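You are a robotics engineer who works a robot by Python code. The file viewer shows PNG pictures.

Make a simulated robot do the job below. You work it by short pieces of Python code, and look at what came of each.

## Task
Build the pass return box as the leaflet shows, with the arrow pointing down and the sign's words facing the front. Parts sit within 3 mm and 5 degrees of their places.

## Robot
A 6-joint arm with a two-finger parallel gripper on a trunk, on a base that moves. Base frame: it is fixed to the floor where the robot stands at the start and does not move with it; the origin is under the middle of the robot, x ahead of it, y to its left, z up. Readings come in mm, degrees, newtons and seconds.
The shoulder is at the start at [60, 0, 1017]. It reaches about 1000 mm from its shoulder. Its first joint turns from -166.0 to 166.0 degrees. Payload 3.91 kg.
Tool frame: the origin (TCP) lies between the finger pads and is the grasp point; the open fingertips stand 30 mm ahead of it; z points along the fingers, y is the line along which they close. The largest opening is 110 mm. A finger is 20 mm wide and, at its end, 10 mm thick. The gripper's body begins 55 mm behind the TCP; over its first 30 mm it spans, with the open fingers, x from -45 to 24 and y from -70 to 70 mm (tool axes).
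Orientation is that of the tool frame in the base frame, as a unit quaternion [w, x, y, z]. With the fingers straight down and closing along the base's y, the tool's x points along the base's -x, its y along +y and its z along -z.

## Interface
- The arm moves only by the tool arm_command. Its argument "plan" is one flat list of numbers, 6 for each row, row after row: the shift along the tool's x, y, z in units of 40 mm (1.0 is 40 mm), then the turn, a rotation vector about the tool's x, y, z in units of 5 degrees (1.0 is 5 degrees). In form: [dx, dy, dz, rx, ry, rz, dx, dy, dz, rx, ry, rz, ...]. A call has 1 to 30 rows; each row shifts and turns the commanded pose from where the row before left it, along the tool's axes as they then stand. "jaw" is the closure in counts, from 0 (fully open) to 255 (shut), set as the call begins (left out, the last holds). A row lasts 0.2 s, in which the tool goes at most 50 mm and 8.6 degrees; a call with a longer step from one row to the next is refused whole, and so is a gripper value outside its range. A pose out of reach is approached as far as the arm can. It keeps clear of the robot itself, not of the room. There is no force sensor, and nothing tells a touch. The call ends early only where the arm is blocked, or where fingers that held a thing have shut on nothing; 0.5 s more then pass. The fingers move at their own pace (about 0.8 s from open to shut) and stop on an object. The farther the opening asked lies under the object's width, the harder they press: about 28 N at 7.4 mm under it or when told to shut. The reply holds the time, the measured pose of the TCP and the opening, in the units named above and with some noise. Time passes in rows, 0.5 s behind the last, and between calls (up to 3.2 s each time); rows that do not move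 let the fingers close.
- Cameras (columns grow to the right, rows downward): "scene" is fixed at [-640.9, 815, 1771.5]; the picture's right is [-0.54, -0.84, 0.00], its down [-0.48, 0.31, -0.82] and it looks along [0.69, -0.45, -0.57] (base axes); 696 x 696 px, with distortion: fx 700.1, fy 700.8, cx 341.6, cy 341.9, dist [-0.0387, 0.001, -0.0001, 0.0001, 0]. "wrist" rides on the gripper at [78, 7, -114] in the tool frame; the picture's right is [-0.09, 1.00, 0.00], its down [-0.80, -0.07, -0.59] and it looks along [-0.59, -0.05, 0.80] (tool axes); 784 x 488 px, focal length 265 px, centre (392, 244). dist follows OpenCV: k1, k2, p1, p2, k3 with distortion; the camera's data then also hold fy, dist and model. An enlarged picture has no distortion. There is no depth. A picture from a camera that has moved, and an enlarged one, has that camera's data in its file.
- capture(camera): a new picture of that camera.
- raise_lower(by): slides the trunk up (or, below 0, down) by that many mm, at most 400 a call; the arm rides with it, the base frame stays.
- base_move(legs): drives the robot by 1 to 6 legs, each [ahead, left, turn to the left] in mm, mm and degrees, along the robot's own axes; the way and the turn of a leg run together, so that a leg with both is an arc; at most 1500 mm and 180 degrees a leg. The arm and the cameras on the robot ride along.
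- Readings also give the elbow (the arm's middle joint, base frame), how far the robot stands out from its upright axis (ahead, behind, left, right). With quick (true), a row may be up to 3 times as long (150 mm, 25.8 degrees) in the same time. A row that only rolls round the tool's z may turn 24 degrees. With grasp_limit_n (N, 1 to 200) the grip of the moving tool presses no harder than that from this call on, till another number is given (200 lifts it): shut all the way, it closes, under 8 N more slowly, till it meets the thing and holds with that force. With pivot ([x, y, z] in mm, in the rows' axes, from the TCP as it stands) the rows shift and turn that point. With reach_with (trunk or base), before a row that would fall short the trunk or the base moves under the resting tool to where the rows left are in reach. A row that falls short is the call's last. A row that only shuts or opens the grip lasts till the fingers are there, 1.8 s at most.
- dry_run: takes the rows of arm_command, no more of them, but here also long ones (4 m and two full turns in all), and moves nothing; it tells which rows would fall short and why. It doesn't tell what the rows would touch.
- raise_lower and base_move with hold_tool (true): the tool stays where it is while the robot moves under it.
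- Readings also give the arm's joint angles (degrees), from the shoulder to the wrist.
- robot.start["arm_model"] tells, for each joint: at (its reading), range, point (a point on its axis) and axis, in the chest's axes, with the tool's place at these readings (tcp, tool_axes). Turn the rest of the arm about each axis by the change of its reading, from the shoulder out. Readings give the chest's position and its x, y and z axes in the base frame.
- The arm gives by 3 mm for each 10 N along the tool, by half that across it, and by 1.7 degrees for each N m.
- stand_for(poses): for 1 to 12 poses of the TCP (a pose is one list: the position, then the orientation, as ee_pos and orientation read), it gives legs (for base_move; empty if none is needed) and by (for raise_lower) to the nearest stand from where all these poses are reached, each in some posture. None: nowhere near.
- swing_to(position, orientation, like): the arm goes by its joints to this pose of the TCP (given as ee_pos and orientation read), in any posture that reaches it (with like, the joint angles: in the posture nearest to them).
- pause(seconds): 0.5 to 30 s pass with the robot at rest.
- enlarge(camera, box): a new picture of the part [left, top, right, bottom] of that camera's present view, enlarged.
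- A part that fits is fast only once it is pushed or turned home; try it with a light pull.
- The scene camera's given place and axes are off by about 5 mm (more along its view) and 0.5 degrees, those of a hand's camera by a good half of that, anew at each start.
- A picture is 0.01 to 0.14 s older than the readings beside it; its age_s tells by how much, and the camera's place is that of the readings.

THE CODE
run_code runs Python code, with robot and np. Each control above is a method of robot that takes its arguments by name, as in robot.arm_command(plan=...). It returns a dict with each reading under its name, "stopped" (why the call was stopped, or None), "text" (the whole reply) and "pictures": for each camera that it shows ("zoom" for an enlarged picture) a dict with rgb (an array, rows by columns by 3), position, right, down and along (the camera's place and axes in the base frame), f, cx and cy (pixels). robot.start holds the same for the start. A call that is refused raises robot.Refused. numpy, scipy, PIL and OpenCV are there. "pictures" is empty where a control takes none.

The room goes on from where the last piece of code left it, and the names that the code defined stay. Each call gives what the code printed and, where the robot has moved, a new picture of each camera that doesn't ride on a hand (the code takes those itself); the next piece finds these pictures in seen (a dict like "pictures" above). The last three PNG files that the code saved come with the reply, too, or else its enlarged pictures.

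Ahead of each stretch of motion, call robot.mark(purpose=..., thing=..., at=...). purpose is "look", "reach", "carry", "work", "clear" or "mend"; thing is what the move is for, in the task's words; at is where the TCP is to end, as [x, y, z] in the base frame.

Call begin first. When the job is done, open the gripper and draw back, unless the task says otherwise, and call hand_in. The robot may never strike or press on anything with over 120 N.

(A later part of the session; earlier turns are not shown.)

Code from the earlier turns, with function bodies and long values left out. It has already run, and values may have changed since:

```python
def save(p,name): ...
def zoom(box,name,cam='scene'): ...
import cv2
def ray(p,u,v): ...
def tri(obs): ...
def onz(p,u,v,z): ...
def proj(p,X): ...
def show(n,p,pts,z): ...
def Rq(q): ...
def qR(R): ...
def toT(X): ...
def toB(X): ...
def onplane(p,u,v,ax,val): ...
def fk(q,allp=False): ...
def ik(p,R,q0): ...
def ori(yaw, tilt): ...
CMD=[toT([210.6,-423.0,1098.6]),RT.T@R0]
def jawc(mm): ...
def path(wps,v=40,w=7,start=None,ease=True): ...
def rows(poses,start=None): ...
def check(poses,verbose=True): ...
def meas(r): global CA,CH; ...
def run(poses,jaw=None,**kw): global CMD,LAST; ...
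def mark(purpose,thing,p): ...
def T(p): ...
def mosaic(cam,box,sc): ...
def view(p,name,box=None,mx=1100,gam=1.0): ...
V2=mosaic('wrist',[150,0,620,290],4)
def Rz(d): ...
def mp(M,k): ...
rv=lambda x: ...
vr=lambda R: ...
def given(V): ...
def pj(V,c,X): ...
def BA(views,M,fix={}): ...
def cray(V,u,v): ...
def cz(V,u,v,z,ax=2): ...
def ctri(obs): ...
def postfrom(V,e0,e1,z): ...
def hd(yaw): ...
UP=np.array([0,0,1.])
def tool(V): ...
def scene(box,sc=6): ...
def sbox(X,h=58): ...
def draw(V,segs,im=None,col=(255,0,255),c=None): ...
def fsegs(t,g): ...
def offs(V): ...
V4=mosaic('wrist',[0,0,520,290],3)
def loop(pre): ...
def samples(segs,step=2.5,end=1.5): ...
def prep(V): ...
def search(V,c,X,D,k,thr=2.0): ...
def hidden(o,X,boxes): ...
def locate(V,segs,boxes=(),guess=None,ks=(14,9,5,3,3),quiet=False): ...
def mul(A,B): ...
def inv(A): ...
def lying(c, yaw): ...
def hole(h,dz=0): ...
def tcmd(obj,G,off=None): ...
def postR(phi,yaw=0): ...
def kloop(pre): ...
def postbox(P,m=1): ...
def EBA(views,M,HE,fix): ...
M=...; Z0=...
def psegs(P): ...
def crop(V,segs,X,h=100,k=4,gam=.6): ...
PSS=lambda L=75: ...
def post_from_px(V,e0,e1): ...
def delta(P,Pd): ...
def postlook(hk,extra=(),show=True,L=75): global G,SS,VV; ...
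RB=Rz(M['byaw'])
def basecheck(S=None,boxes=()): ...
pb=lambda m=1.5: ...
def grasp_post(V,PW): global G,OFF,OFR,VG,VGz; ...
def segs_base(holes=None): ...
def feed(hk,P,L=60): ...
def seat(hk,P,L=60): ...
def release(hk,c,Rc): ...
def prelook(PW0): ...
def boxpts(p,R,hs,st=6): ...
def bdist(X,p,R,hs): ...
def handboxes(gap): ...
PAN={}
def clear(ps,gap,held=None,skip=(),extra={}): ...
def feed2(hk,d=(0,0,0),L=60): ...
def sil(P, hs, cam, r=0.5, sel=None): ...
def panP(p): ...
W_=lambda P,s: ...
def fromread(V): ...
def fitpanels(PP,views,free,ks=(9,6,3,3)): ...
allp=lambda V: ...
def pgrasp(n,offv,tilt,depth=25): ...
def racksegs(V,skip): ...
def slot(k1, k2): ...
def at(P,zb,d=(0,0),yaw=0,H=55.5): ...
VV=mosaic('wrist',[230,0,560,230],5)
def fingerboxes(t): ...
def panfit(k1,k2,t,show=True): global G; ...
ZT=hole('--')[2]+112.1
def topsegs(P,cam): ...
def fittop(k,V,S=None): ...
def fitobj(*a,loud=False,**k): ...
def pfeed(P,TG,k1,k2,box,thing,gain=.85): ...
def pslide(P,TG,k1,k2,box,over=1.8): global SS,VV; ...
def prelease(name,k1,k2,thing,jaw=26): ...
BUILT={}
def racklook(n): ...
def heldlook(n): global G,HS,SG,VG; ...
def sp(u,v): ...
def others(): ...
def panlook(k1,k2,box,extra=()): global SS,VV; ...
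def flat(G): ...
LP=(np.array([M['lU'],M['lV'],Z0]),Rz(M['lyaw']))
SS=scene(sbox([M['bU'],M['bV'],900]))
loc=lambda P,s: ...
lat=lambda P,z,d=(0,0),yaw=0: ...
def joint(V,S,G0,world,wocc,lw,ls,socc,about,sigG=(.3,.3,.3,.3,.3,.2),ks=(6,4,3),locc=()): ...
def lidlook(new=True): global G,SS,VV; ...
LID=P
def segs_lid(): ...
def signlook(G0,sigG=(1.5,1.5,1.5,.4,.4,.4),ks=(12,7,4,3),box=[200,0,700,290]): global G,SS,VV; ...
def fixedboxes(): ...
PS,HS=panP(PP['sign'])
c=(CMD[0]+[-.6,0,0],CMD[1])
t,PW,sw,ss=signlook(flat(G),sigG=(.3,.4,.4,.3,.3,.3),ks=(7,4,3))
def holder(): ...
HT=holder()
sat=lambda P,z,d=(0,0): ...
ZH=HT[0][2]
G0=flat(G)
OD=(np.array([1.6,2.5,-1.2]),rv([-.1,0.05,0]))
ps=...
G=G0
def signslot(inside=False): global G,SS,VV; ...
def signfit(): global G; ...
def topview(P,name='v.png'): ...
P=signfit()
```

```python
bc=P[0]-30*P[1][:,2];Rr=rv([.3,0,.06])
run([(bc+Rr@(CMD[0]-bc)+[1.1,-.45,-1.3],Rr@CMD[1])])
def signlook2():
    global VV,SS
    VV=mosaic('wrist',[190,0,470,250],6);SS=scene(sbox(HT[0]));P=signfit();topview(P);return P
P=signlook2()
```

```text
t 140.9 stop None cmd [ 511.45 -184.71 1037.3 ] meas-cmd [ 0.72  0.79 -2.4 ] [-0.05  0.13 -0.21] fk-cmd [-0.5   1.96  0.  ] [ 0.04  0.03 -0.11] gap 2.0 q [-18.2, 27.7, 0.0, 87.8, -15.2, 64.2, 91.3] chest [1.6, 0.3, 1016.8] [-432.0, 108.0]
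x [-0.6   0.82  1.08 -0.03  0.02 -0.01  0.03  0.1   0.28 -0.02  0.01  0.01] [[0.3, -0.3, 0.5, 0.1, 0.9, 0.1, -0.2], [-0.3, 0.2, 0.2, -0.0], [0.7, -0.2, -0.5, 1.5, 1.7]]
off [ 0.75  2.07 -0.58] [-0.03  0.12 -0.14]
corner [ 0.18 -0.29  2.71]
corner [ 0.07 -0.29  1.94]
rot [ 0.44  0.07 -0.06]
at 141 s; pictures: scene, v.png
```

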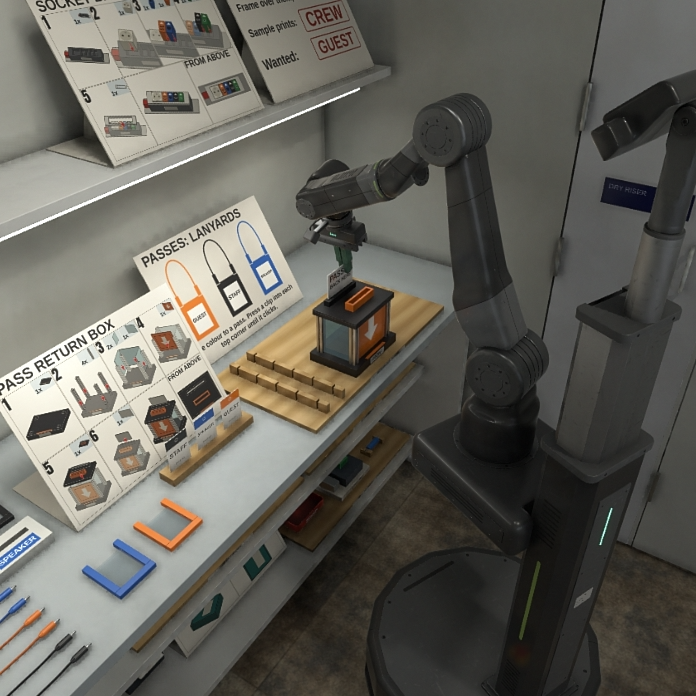

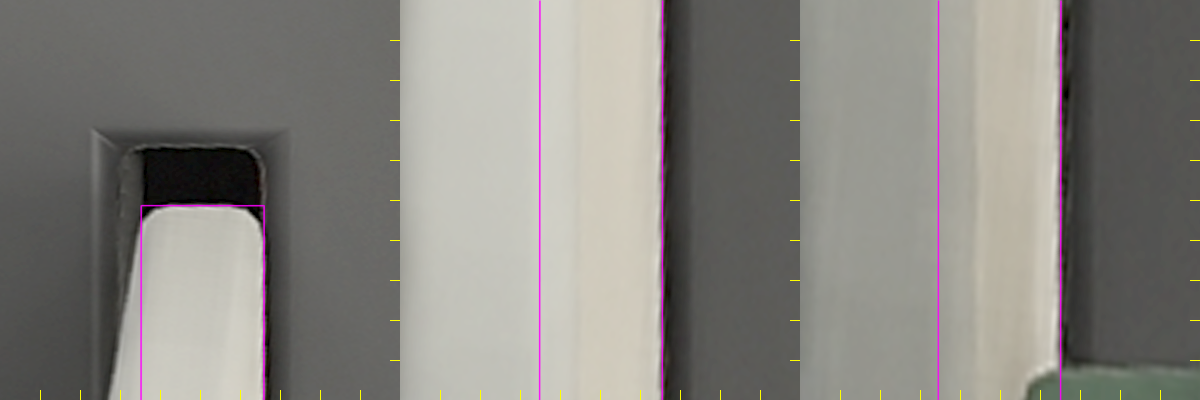

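```python
H0=(LP[0]+LP[1]@[0,M['ob'],M['oH']],LP[1]@Rz(90));rows_=[]
for V in (V2,V4):
    ims=[]
    for y0 in (50,-50):
        k=30;xs=(np.arange(300)-150)/k;ys=y0-(np.arange(300)-150)/k;X=H0[0]+np.stack(list(np.meshgrid(xs,ys))+[np.full((300,300),0)],-1)@H0[1].T
        q=pj(V,V['c'],X).astype(np.float32);im=cv2.remap(V['rgb'],q[...,0],q[...,1],cv2.INTER_CUBIC);im=(255*np.clip(im/110.,0,1)**.8).astype(np.uint8)
        for v in range(-4,5): cv2.line(im,(150+v*k,290),(150+v*k,299),(255,255,0),1);cv2.line(im,(290 if v else 270,150+v*k),(299,150+v*k),(255,255,0),1)
        ims.append(im)
    rows_+=ims
view(np.hstack(rows_),'w.png',mx=1200)
ss=sil(P,HS,SS['c'][0])[0];view(np.hstack([crop(SS,W_(P,ss)+segs_lid(),HT[0]+HT[1]@[0,48*s,0],40,6,.6)['rgb'] for s in (1,-1)]),'s.png')
```

```text
at 141 s; pictures: w.png, s.png
```

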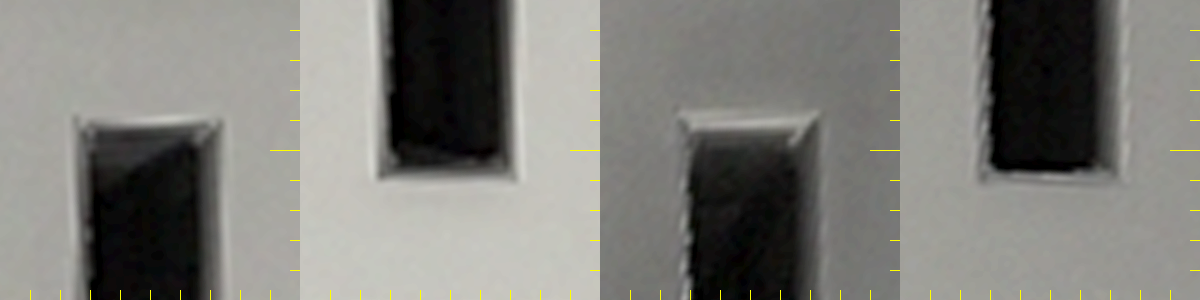

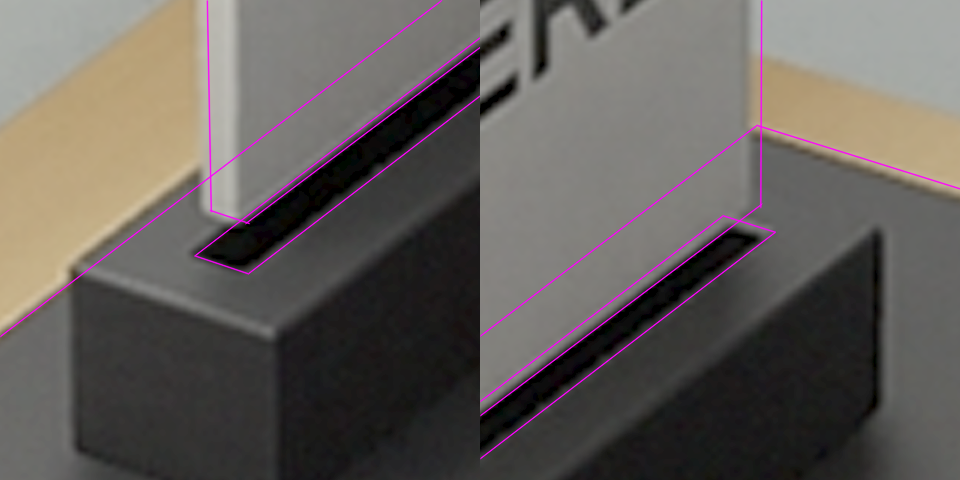

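```python
run([(CMD[0]+[-.25,.1,-1.4],CMD[1])])
P=signlook2()
ss=sil(P,HS,SS['c'][0])[0];view(np.hstack([crop(SS,W_(P,ss)+segs_lid(),HT[0]+HT[1]@[0,48*s,0],40,6,.6)['rgb'] for s in (1,-1)]),'s.png')
```

```text
t 141.3 stop None cmd [ 511.2  -184.61 1035.9 ] meas-cmd [ 0.46  2.99 -1.6 ] [-0.05  0.13 -0.21] fk-cmd [-0.82  2.58 -0.9 ] [-0.    0.1  -0.09] gap 2.0 q [-18.3, 27.8, 0.0, 88.1, -15.3, 63.9, 91.5] chest [1.5, 0.4, 1016.8] [-432.0, 108.0]
x [-0.14  0.06  1.64 -0.23  0.01  0.03  0.    0.02  0.11  0.    0.   -0.  ] [[1.0, -1.4, 1.2, -0.5, 0.7, -2.5, 0.3], [-0.1, 0.1, 0.2, -0.0], [0.2, -0.0, -0.2, 0.4, 0.7]]
off [ 0.64  3.31 -0.57] [-0.23  0.09 -0.14]
corner [-0.13  0.83  1.2 ]
corner [-0.25  0.83  0.76]
rot [ 0.25  0.04 -0.06]
at 141 s; pictures: scene, v.png, s.png
```

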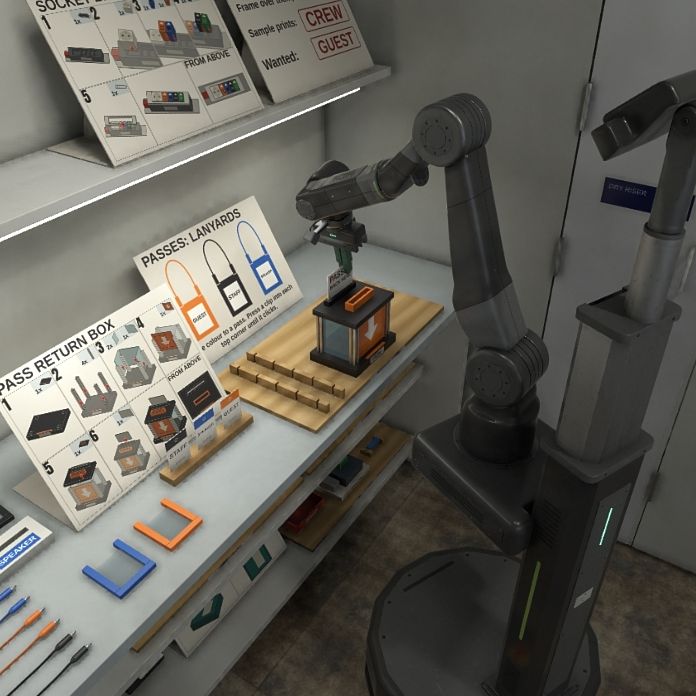

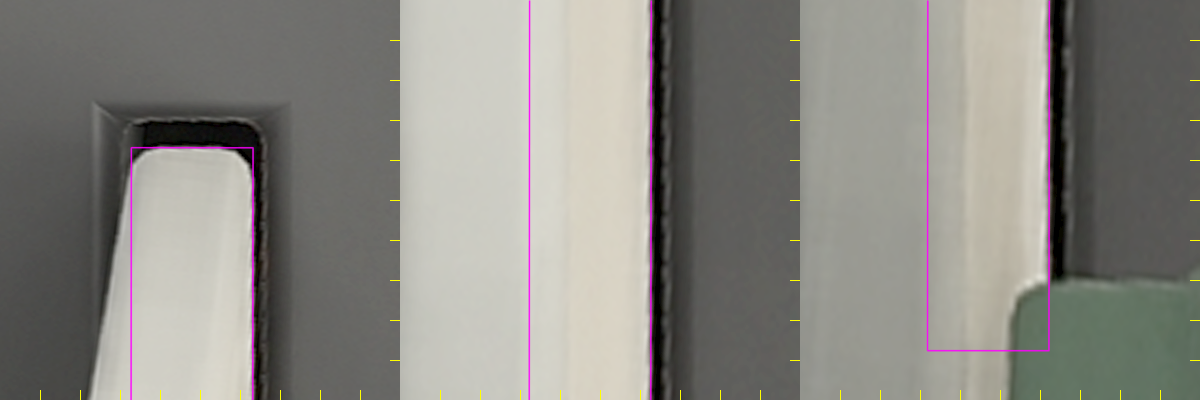

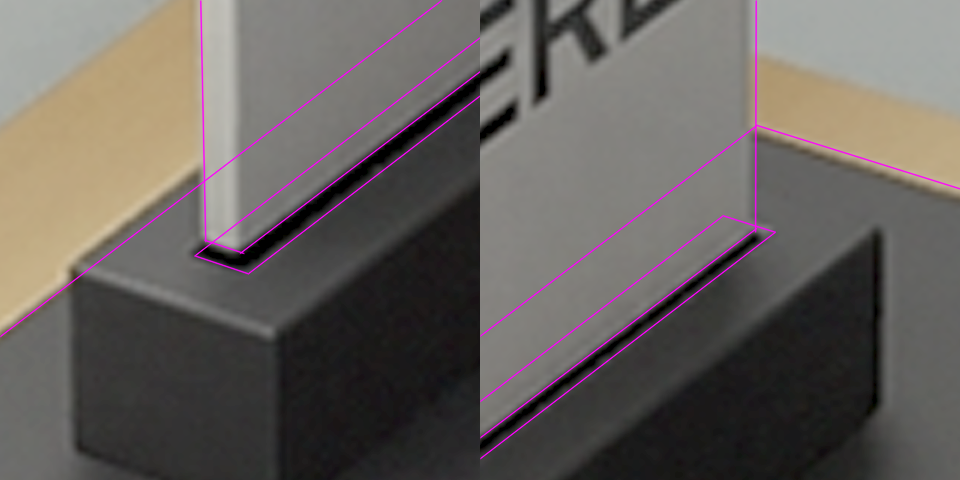

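```python
c=CMD[0]+[0,-.05,-1.0];Rc=CMD[1];mark('work','sign',c-14*UP)
run([(c-.3*UP,Rc),(c-2.5*UP,Rc),(c-5*UP,Rc)])
G_=G;P=signlook2();print(G[0]-G_[0])
view(draw(SS,W_(P,sil(P,HS,SS['c'][0])[0])),'s.png')
```

```text
t 142.3 stop None cmd [ 511.2  -184.66 1029.9 ] meas-cmd [ 1.1   1.77 -1.2 ] [ 0.01  0.03 -0.2 ] fk-cmd [-0.79  2.73 -1.57] [ 0.02  0.16 -0.13] gap 2.0 q [-18.3, 28.3, 0.0, 88.6, -15.4, 63.0, 91.8] chest [1.5, 0.4, 1016.8] [-432.0, 108.0]
x [-1.3   0.16  0.56 -0.08  0.02  0.    0.05 -0.84  0.25 -0.1   0.09  0.13] [[0.3, -0.5, 0.5, 0.0, 0.8, 0.1, -0.0], [-0.4, 0.0, -0.3, -0.5], [-0.1, 2.8, 2.6]]
off [ 0.86  2.74 -1.1 ] [-0.05  0.06 -0.15]
corner [-0.04 -0.49 -5.  ]
corner [ 0.07 -0.49 -5.56]
rot [0.32 0.11 0.06]
[-0.9  -0.02  0.  ]
at 142 s; pictures: scene, v.png, s.png
```

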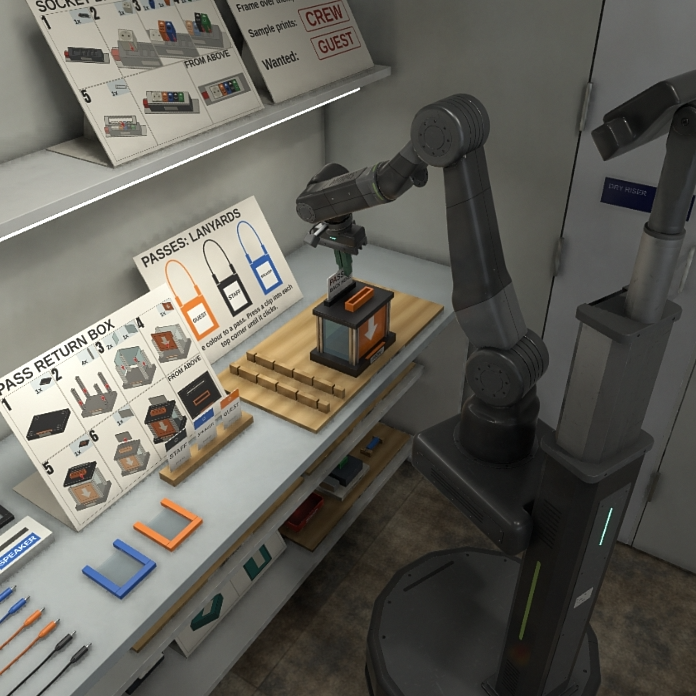

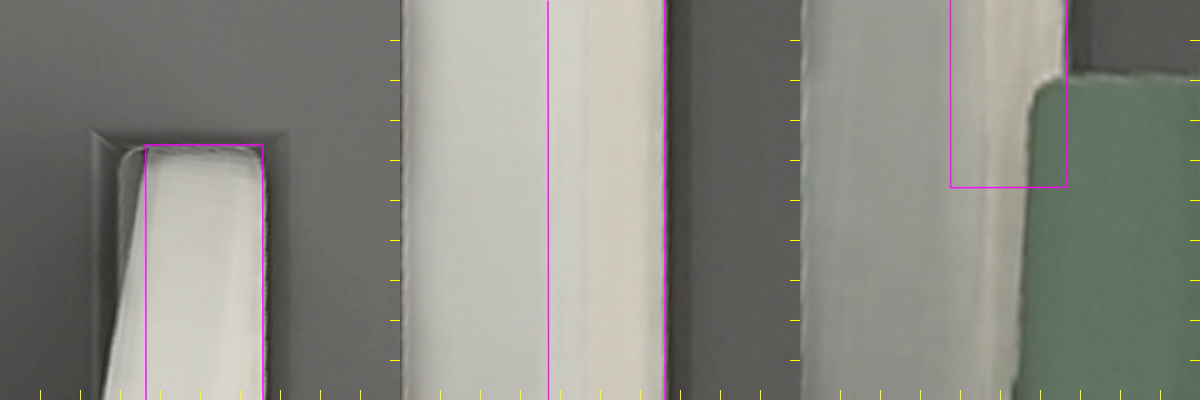

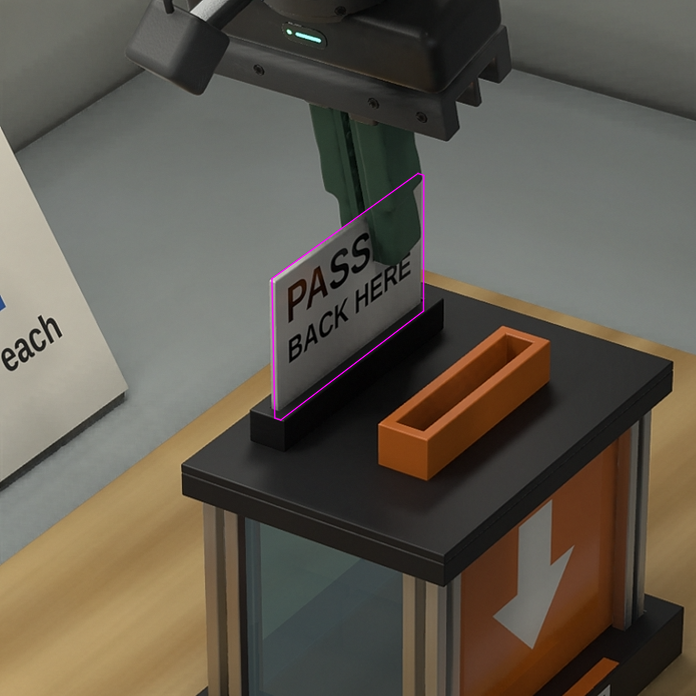

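```python
G=G_
run([(c-9*UP,Rc),(c-13*UP,Rc),(c-16*UP,Rc),(c+[0,-.4,-18.5],Rc)])
VV=mosaic('wrist',[190,0,470,250],4);SS=scene(sbox(HT[0]));t=fromread(VV);P=mul(t,G)
t=locate(VV,segs_lid()[:8],[P+(HS+1.0,)]+[(p,R,h-.1) for p,R,h in fixedboxes()]);P=mul(t,G)
for s in (1,-1): print('corner',(P[0]+P[1]@[0,50*s,-30]-HT[0])@HT[1]-[0,50*s,0])
view(draw(SS,W_(P,sil(P,HS,SS['c'][0])[0])),'s.png')
```

```text
t 143.4 stop None cmd [ 511.2  -185.06 1016.4 ] meas-cmd [0.16 2.27 4.8 ] [-0.29 -0.14 -0.09] fk-cmd [0.09 3.12 4.05] [-0.25 -0.01 -0.04] gap 2.0 q [-18.4, 28.9, 0.0, 89.3, -15.9, 61.6, 92.4] chest [0.1, -0.7, 1017.7] [-432.0, 108.0]
locate n 172 inl 0.99 med 0.12 dx [-0.69  1.15 -0.44 -0.1   0.02 -0.02] | tool [ 511.48 -181.67 1020.92] off [0.28 3.39 4.52] [-0.41 -0.09 -0.1 ]
corner [ -0.28   0.26 -13.43]
corner [ -0.31   0.26 -13.55]
at 143 s; pictures: scene, s.png
```

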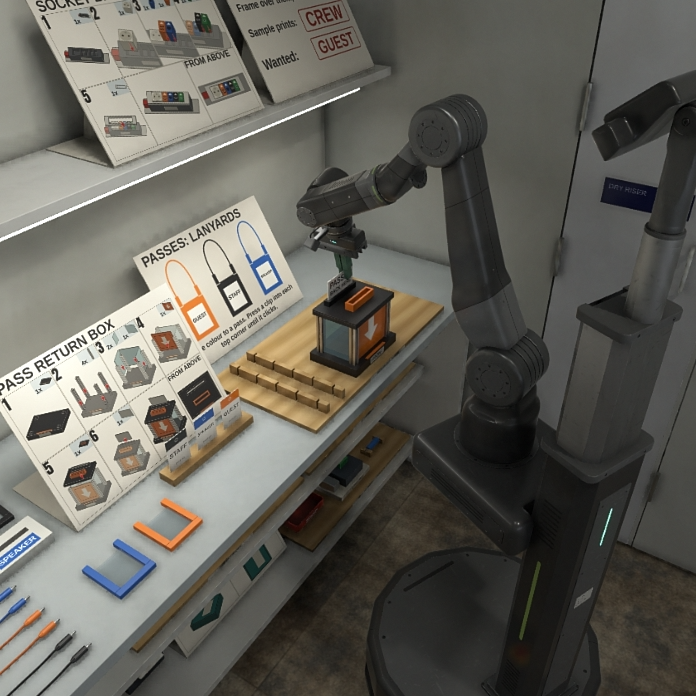

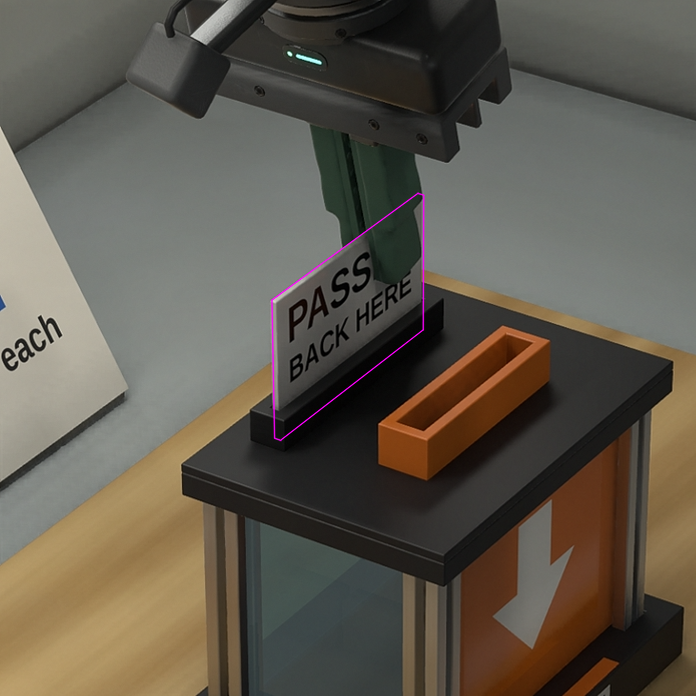

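```python
end=np.array([395,-225,1120.]);mark('clear','sign',end)
run([(c-14*UP,Rc)]);run([tuple(CMD)],jaw=44)
c=CMD[0].copy();SG_=(P[0],P[1],HS)
ps=path([(c+[0,2,42],Rc),(c+[-40,-12,80],ori(90,-11)),(end,ori(90,-5))],v=38);check(ps,False);clear(ps,110,extra={'sign':SG_})
run(ps,jaw=110)
SF=scene([290,255,420,385]);save(SF,'s.png')
VF=mosaic('wrist',[300,0,784,290],3);view(VF,'v.png',gam=.8)
B=(np.array([M['bU'],M['bV'],Z0+11.4]),RB);occ=pb()+[(LID[0]+7*UP,LID[1],[84,59,7.5])]+list(BUILT.values())
print('base');fitobj(B,[(SF,sil(B,[65,90,11.4],SF['c'][0])[0]+loc(B,loop('r')))],sig=(2,2,.1,.05,.05,1),boxes=occ,loud=True)
B=(np.array([M['bU'],M['bV'],ZT-9.4+6.9]),Rz(M['byaw']-90));print('lid');fitobj(B,[(SF,sil(B,[83.35,58.3,6.9],SF['c'][0])[0])],sig=(2,2,1,1,1,1),boxes=[SG_],loud=True)
B=(B[0]+B[1]@[0,38,6.9+30],RB);print('sign');fitobj(B,[(SF,sil(B,HS,SF['c'][0])[0])],sig=(1,1,2,1,1,1),boxes=fixedboxes(),loud=True)
for k in ('-+','++','--'):
    B=(hole(k,50),RB);print(k);fitobj(B,[(SF,[q for q,kk in zip(*sil(B,[8,8,45],SF['c'][0],.7)) if kk[0]==2])],sig=(1,1,.1,1,1,.1),loud=True)
```

```text
t 143.7 stop None cmd [ 511.2  -184.66 1020.9 ] meas-cmd [-0.13  2.21  0.4 ] [-0.35 -0.04 -0.1 ] fk-cmd [-0.61  2.79  0.65] [-0.26 -0.11 -0.04] gap 2.0 q [-18.4, 28.7, 0.0, 89.4, -15.9, 61.6, 92.4] chest [1.0, 1.5, 1016.7] [-432.0, 108.0]
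t 144.5 stop None cmd [ 511.2  -184.66 1020.9 ] meas-cmd [ 0.78  3.01 -0.3 ] [-0.22  0.17 -0.12] fk-cmd [-0.62  2.7  -0.44] [-0.26  0.19 -0.09] gap 44.5 q [-18.4, 28.9, 0.0, 89.3, -15.9, 61.8, 92.4] chest [1.2, 1.5, 1016.8] [-432.0, 108.0]
7 every row is in reach
{'collar': (38.4, 'f2', 0)}
t 146.5 stop None cmd [ 395. -225. 1120.] meas-cmd [1.12 2.44 0.1 ] [-0.25 -0.12  0.28] fk-cmd [-0.17  2.37  0.87] [-0.26 -0.2   0.22] gap 109.9 q [-5.9, 11.6, 0.0, 91.3, -5.1, 75.3, 72.9] chest [0.7, 1.1, 1016.8] [-432.0, 108.0]
base
fit dx [-0.01 -0.06 -0.    0.01 -0.01 -0.03] sd [0.13 0.2  0.1  0.05 0.05 0.11] [[-0.1, 0.0, -0.1, 0.0, -0.0, 0.2, 0.3, 0.2, 0.1, 0.1]]
lid
fit dx [-0.64  0.47  0.21  0.01 -0.04 -0.18] sd [0.63 0.99 0.72 0.12 0.21 0.18] [[0.0, -0.2, -0.0, -0.1, -0.1, 0.2]]
sign
fit dx [ 0.26  0.2  -0.15 -0.05 -0.98  0.24] sd [0.55 0.82 0.58 0.44 0.6  0.27] [[-0.3, 0.4, 0.3, 1.0]]
-+
fit dx [-0.03 -0.06  0.   -0.03  0.03  0.  ] sd [0.54 0.85 0.1  0.86 0.58 0.1 ] [[-0.1, 0.2]]
++
fit dx [ 0.05 -0.01  0.    0.08 -0.11  0.  ] sd [0.59 0.82 0.1  0.84 0.63 0.1 ] [[-0.3, 0.3]]
--
fit dx [-0.06 -0.03  0.   -0.13  0.19 -0.  ] sd [0.51 0.88 0.1  0.89 0.57 0.1 ] [[0.2, -0.1]]
at 146 s; pictures: scene, s.png, v.png
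```

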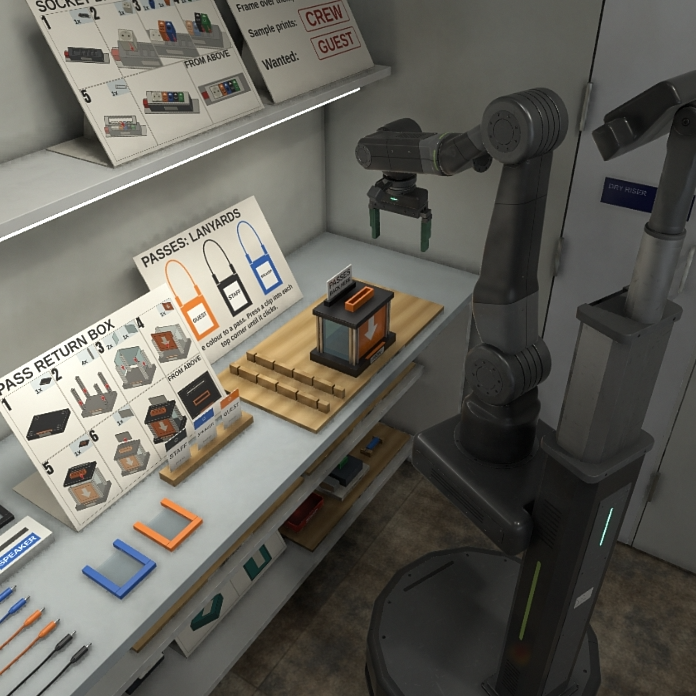

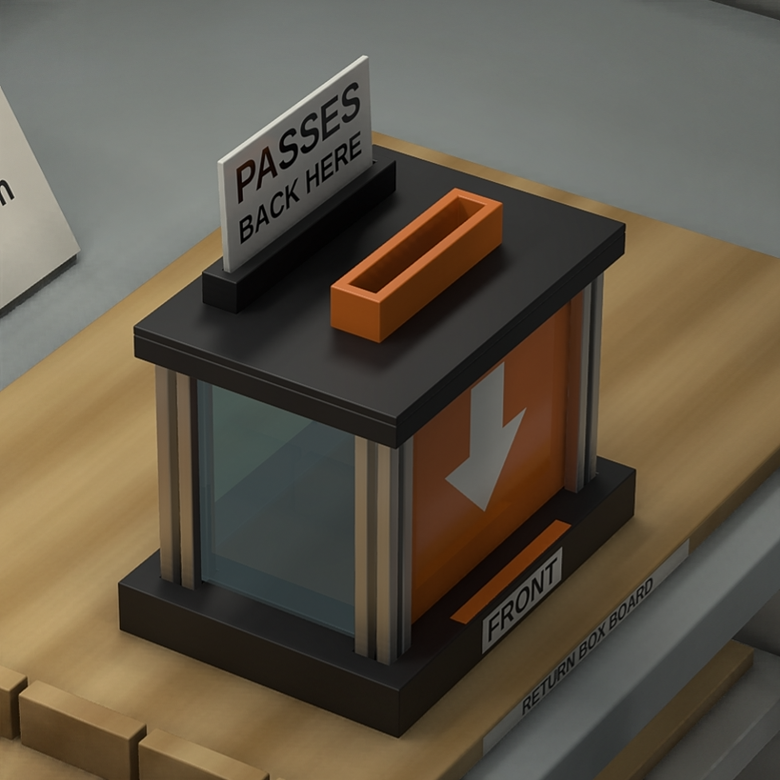

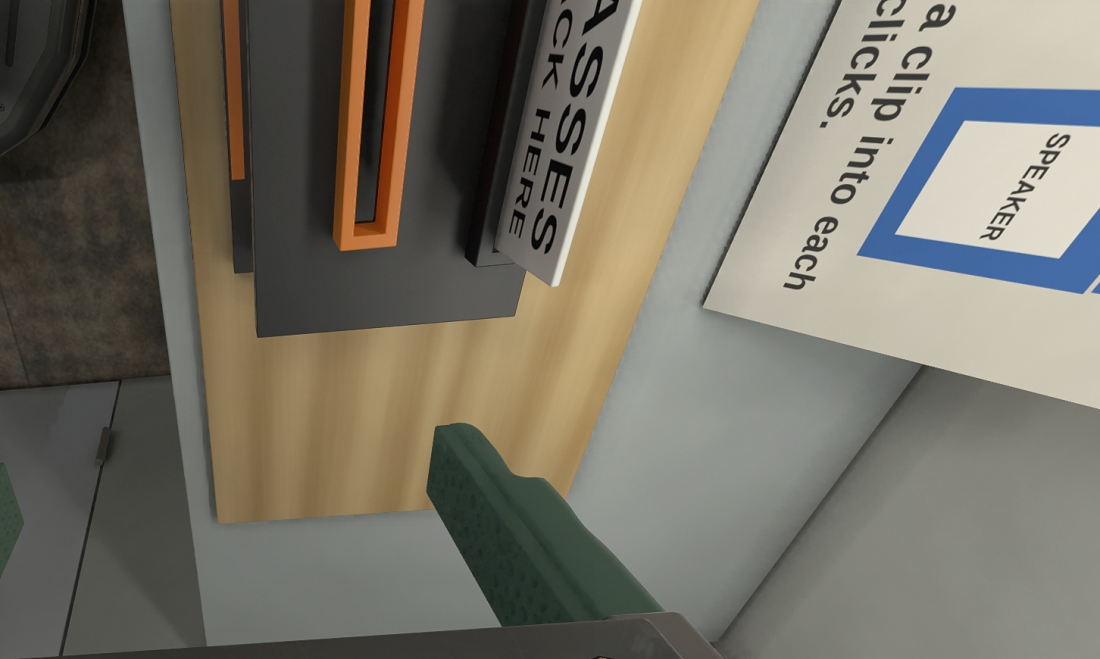

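Request:
hand_in()

```text
Handed in.
```

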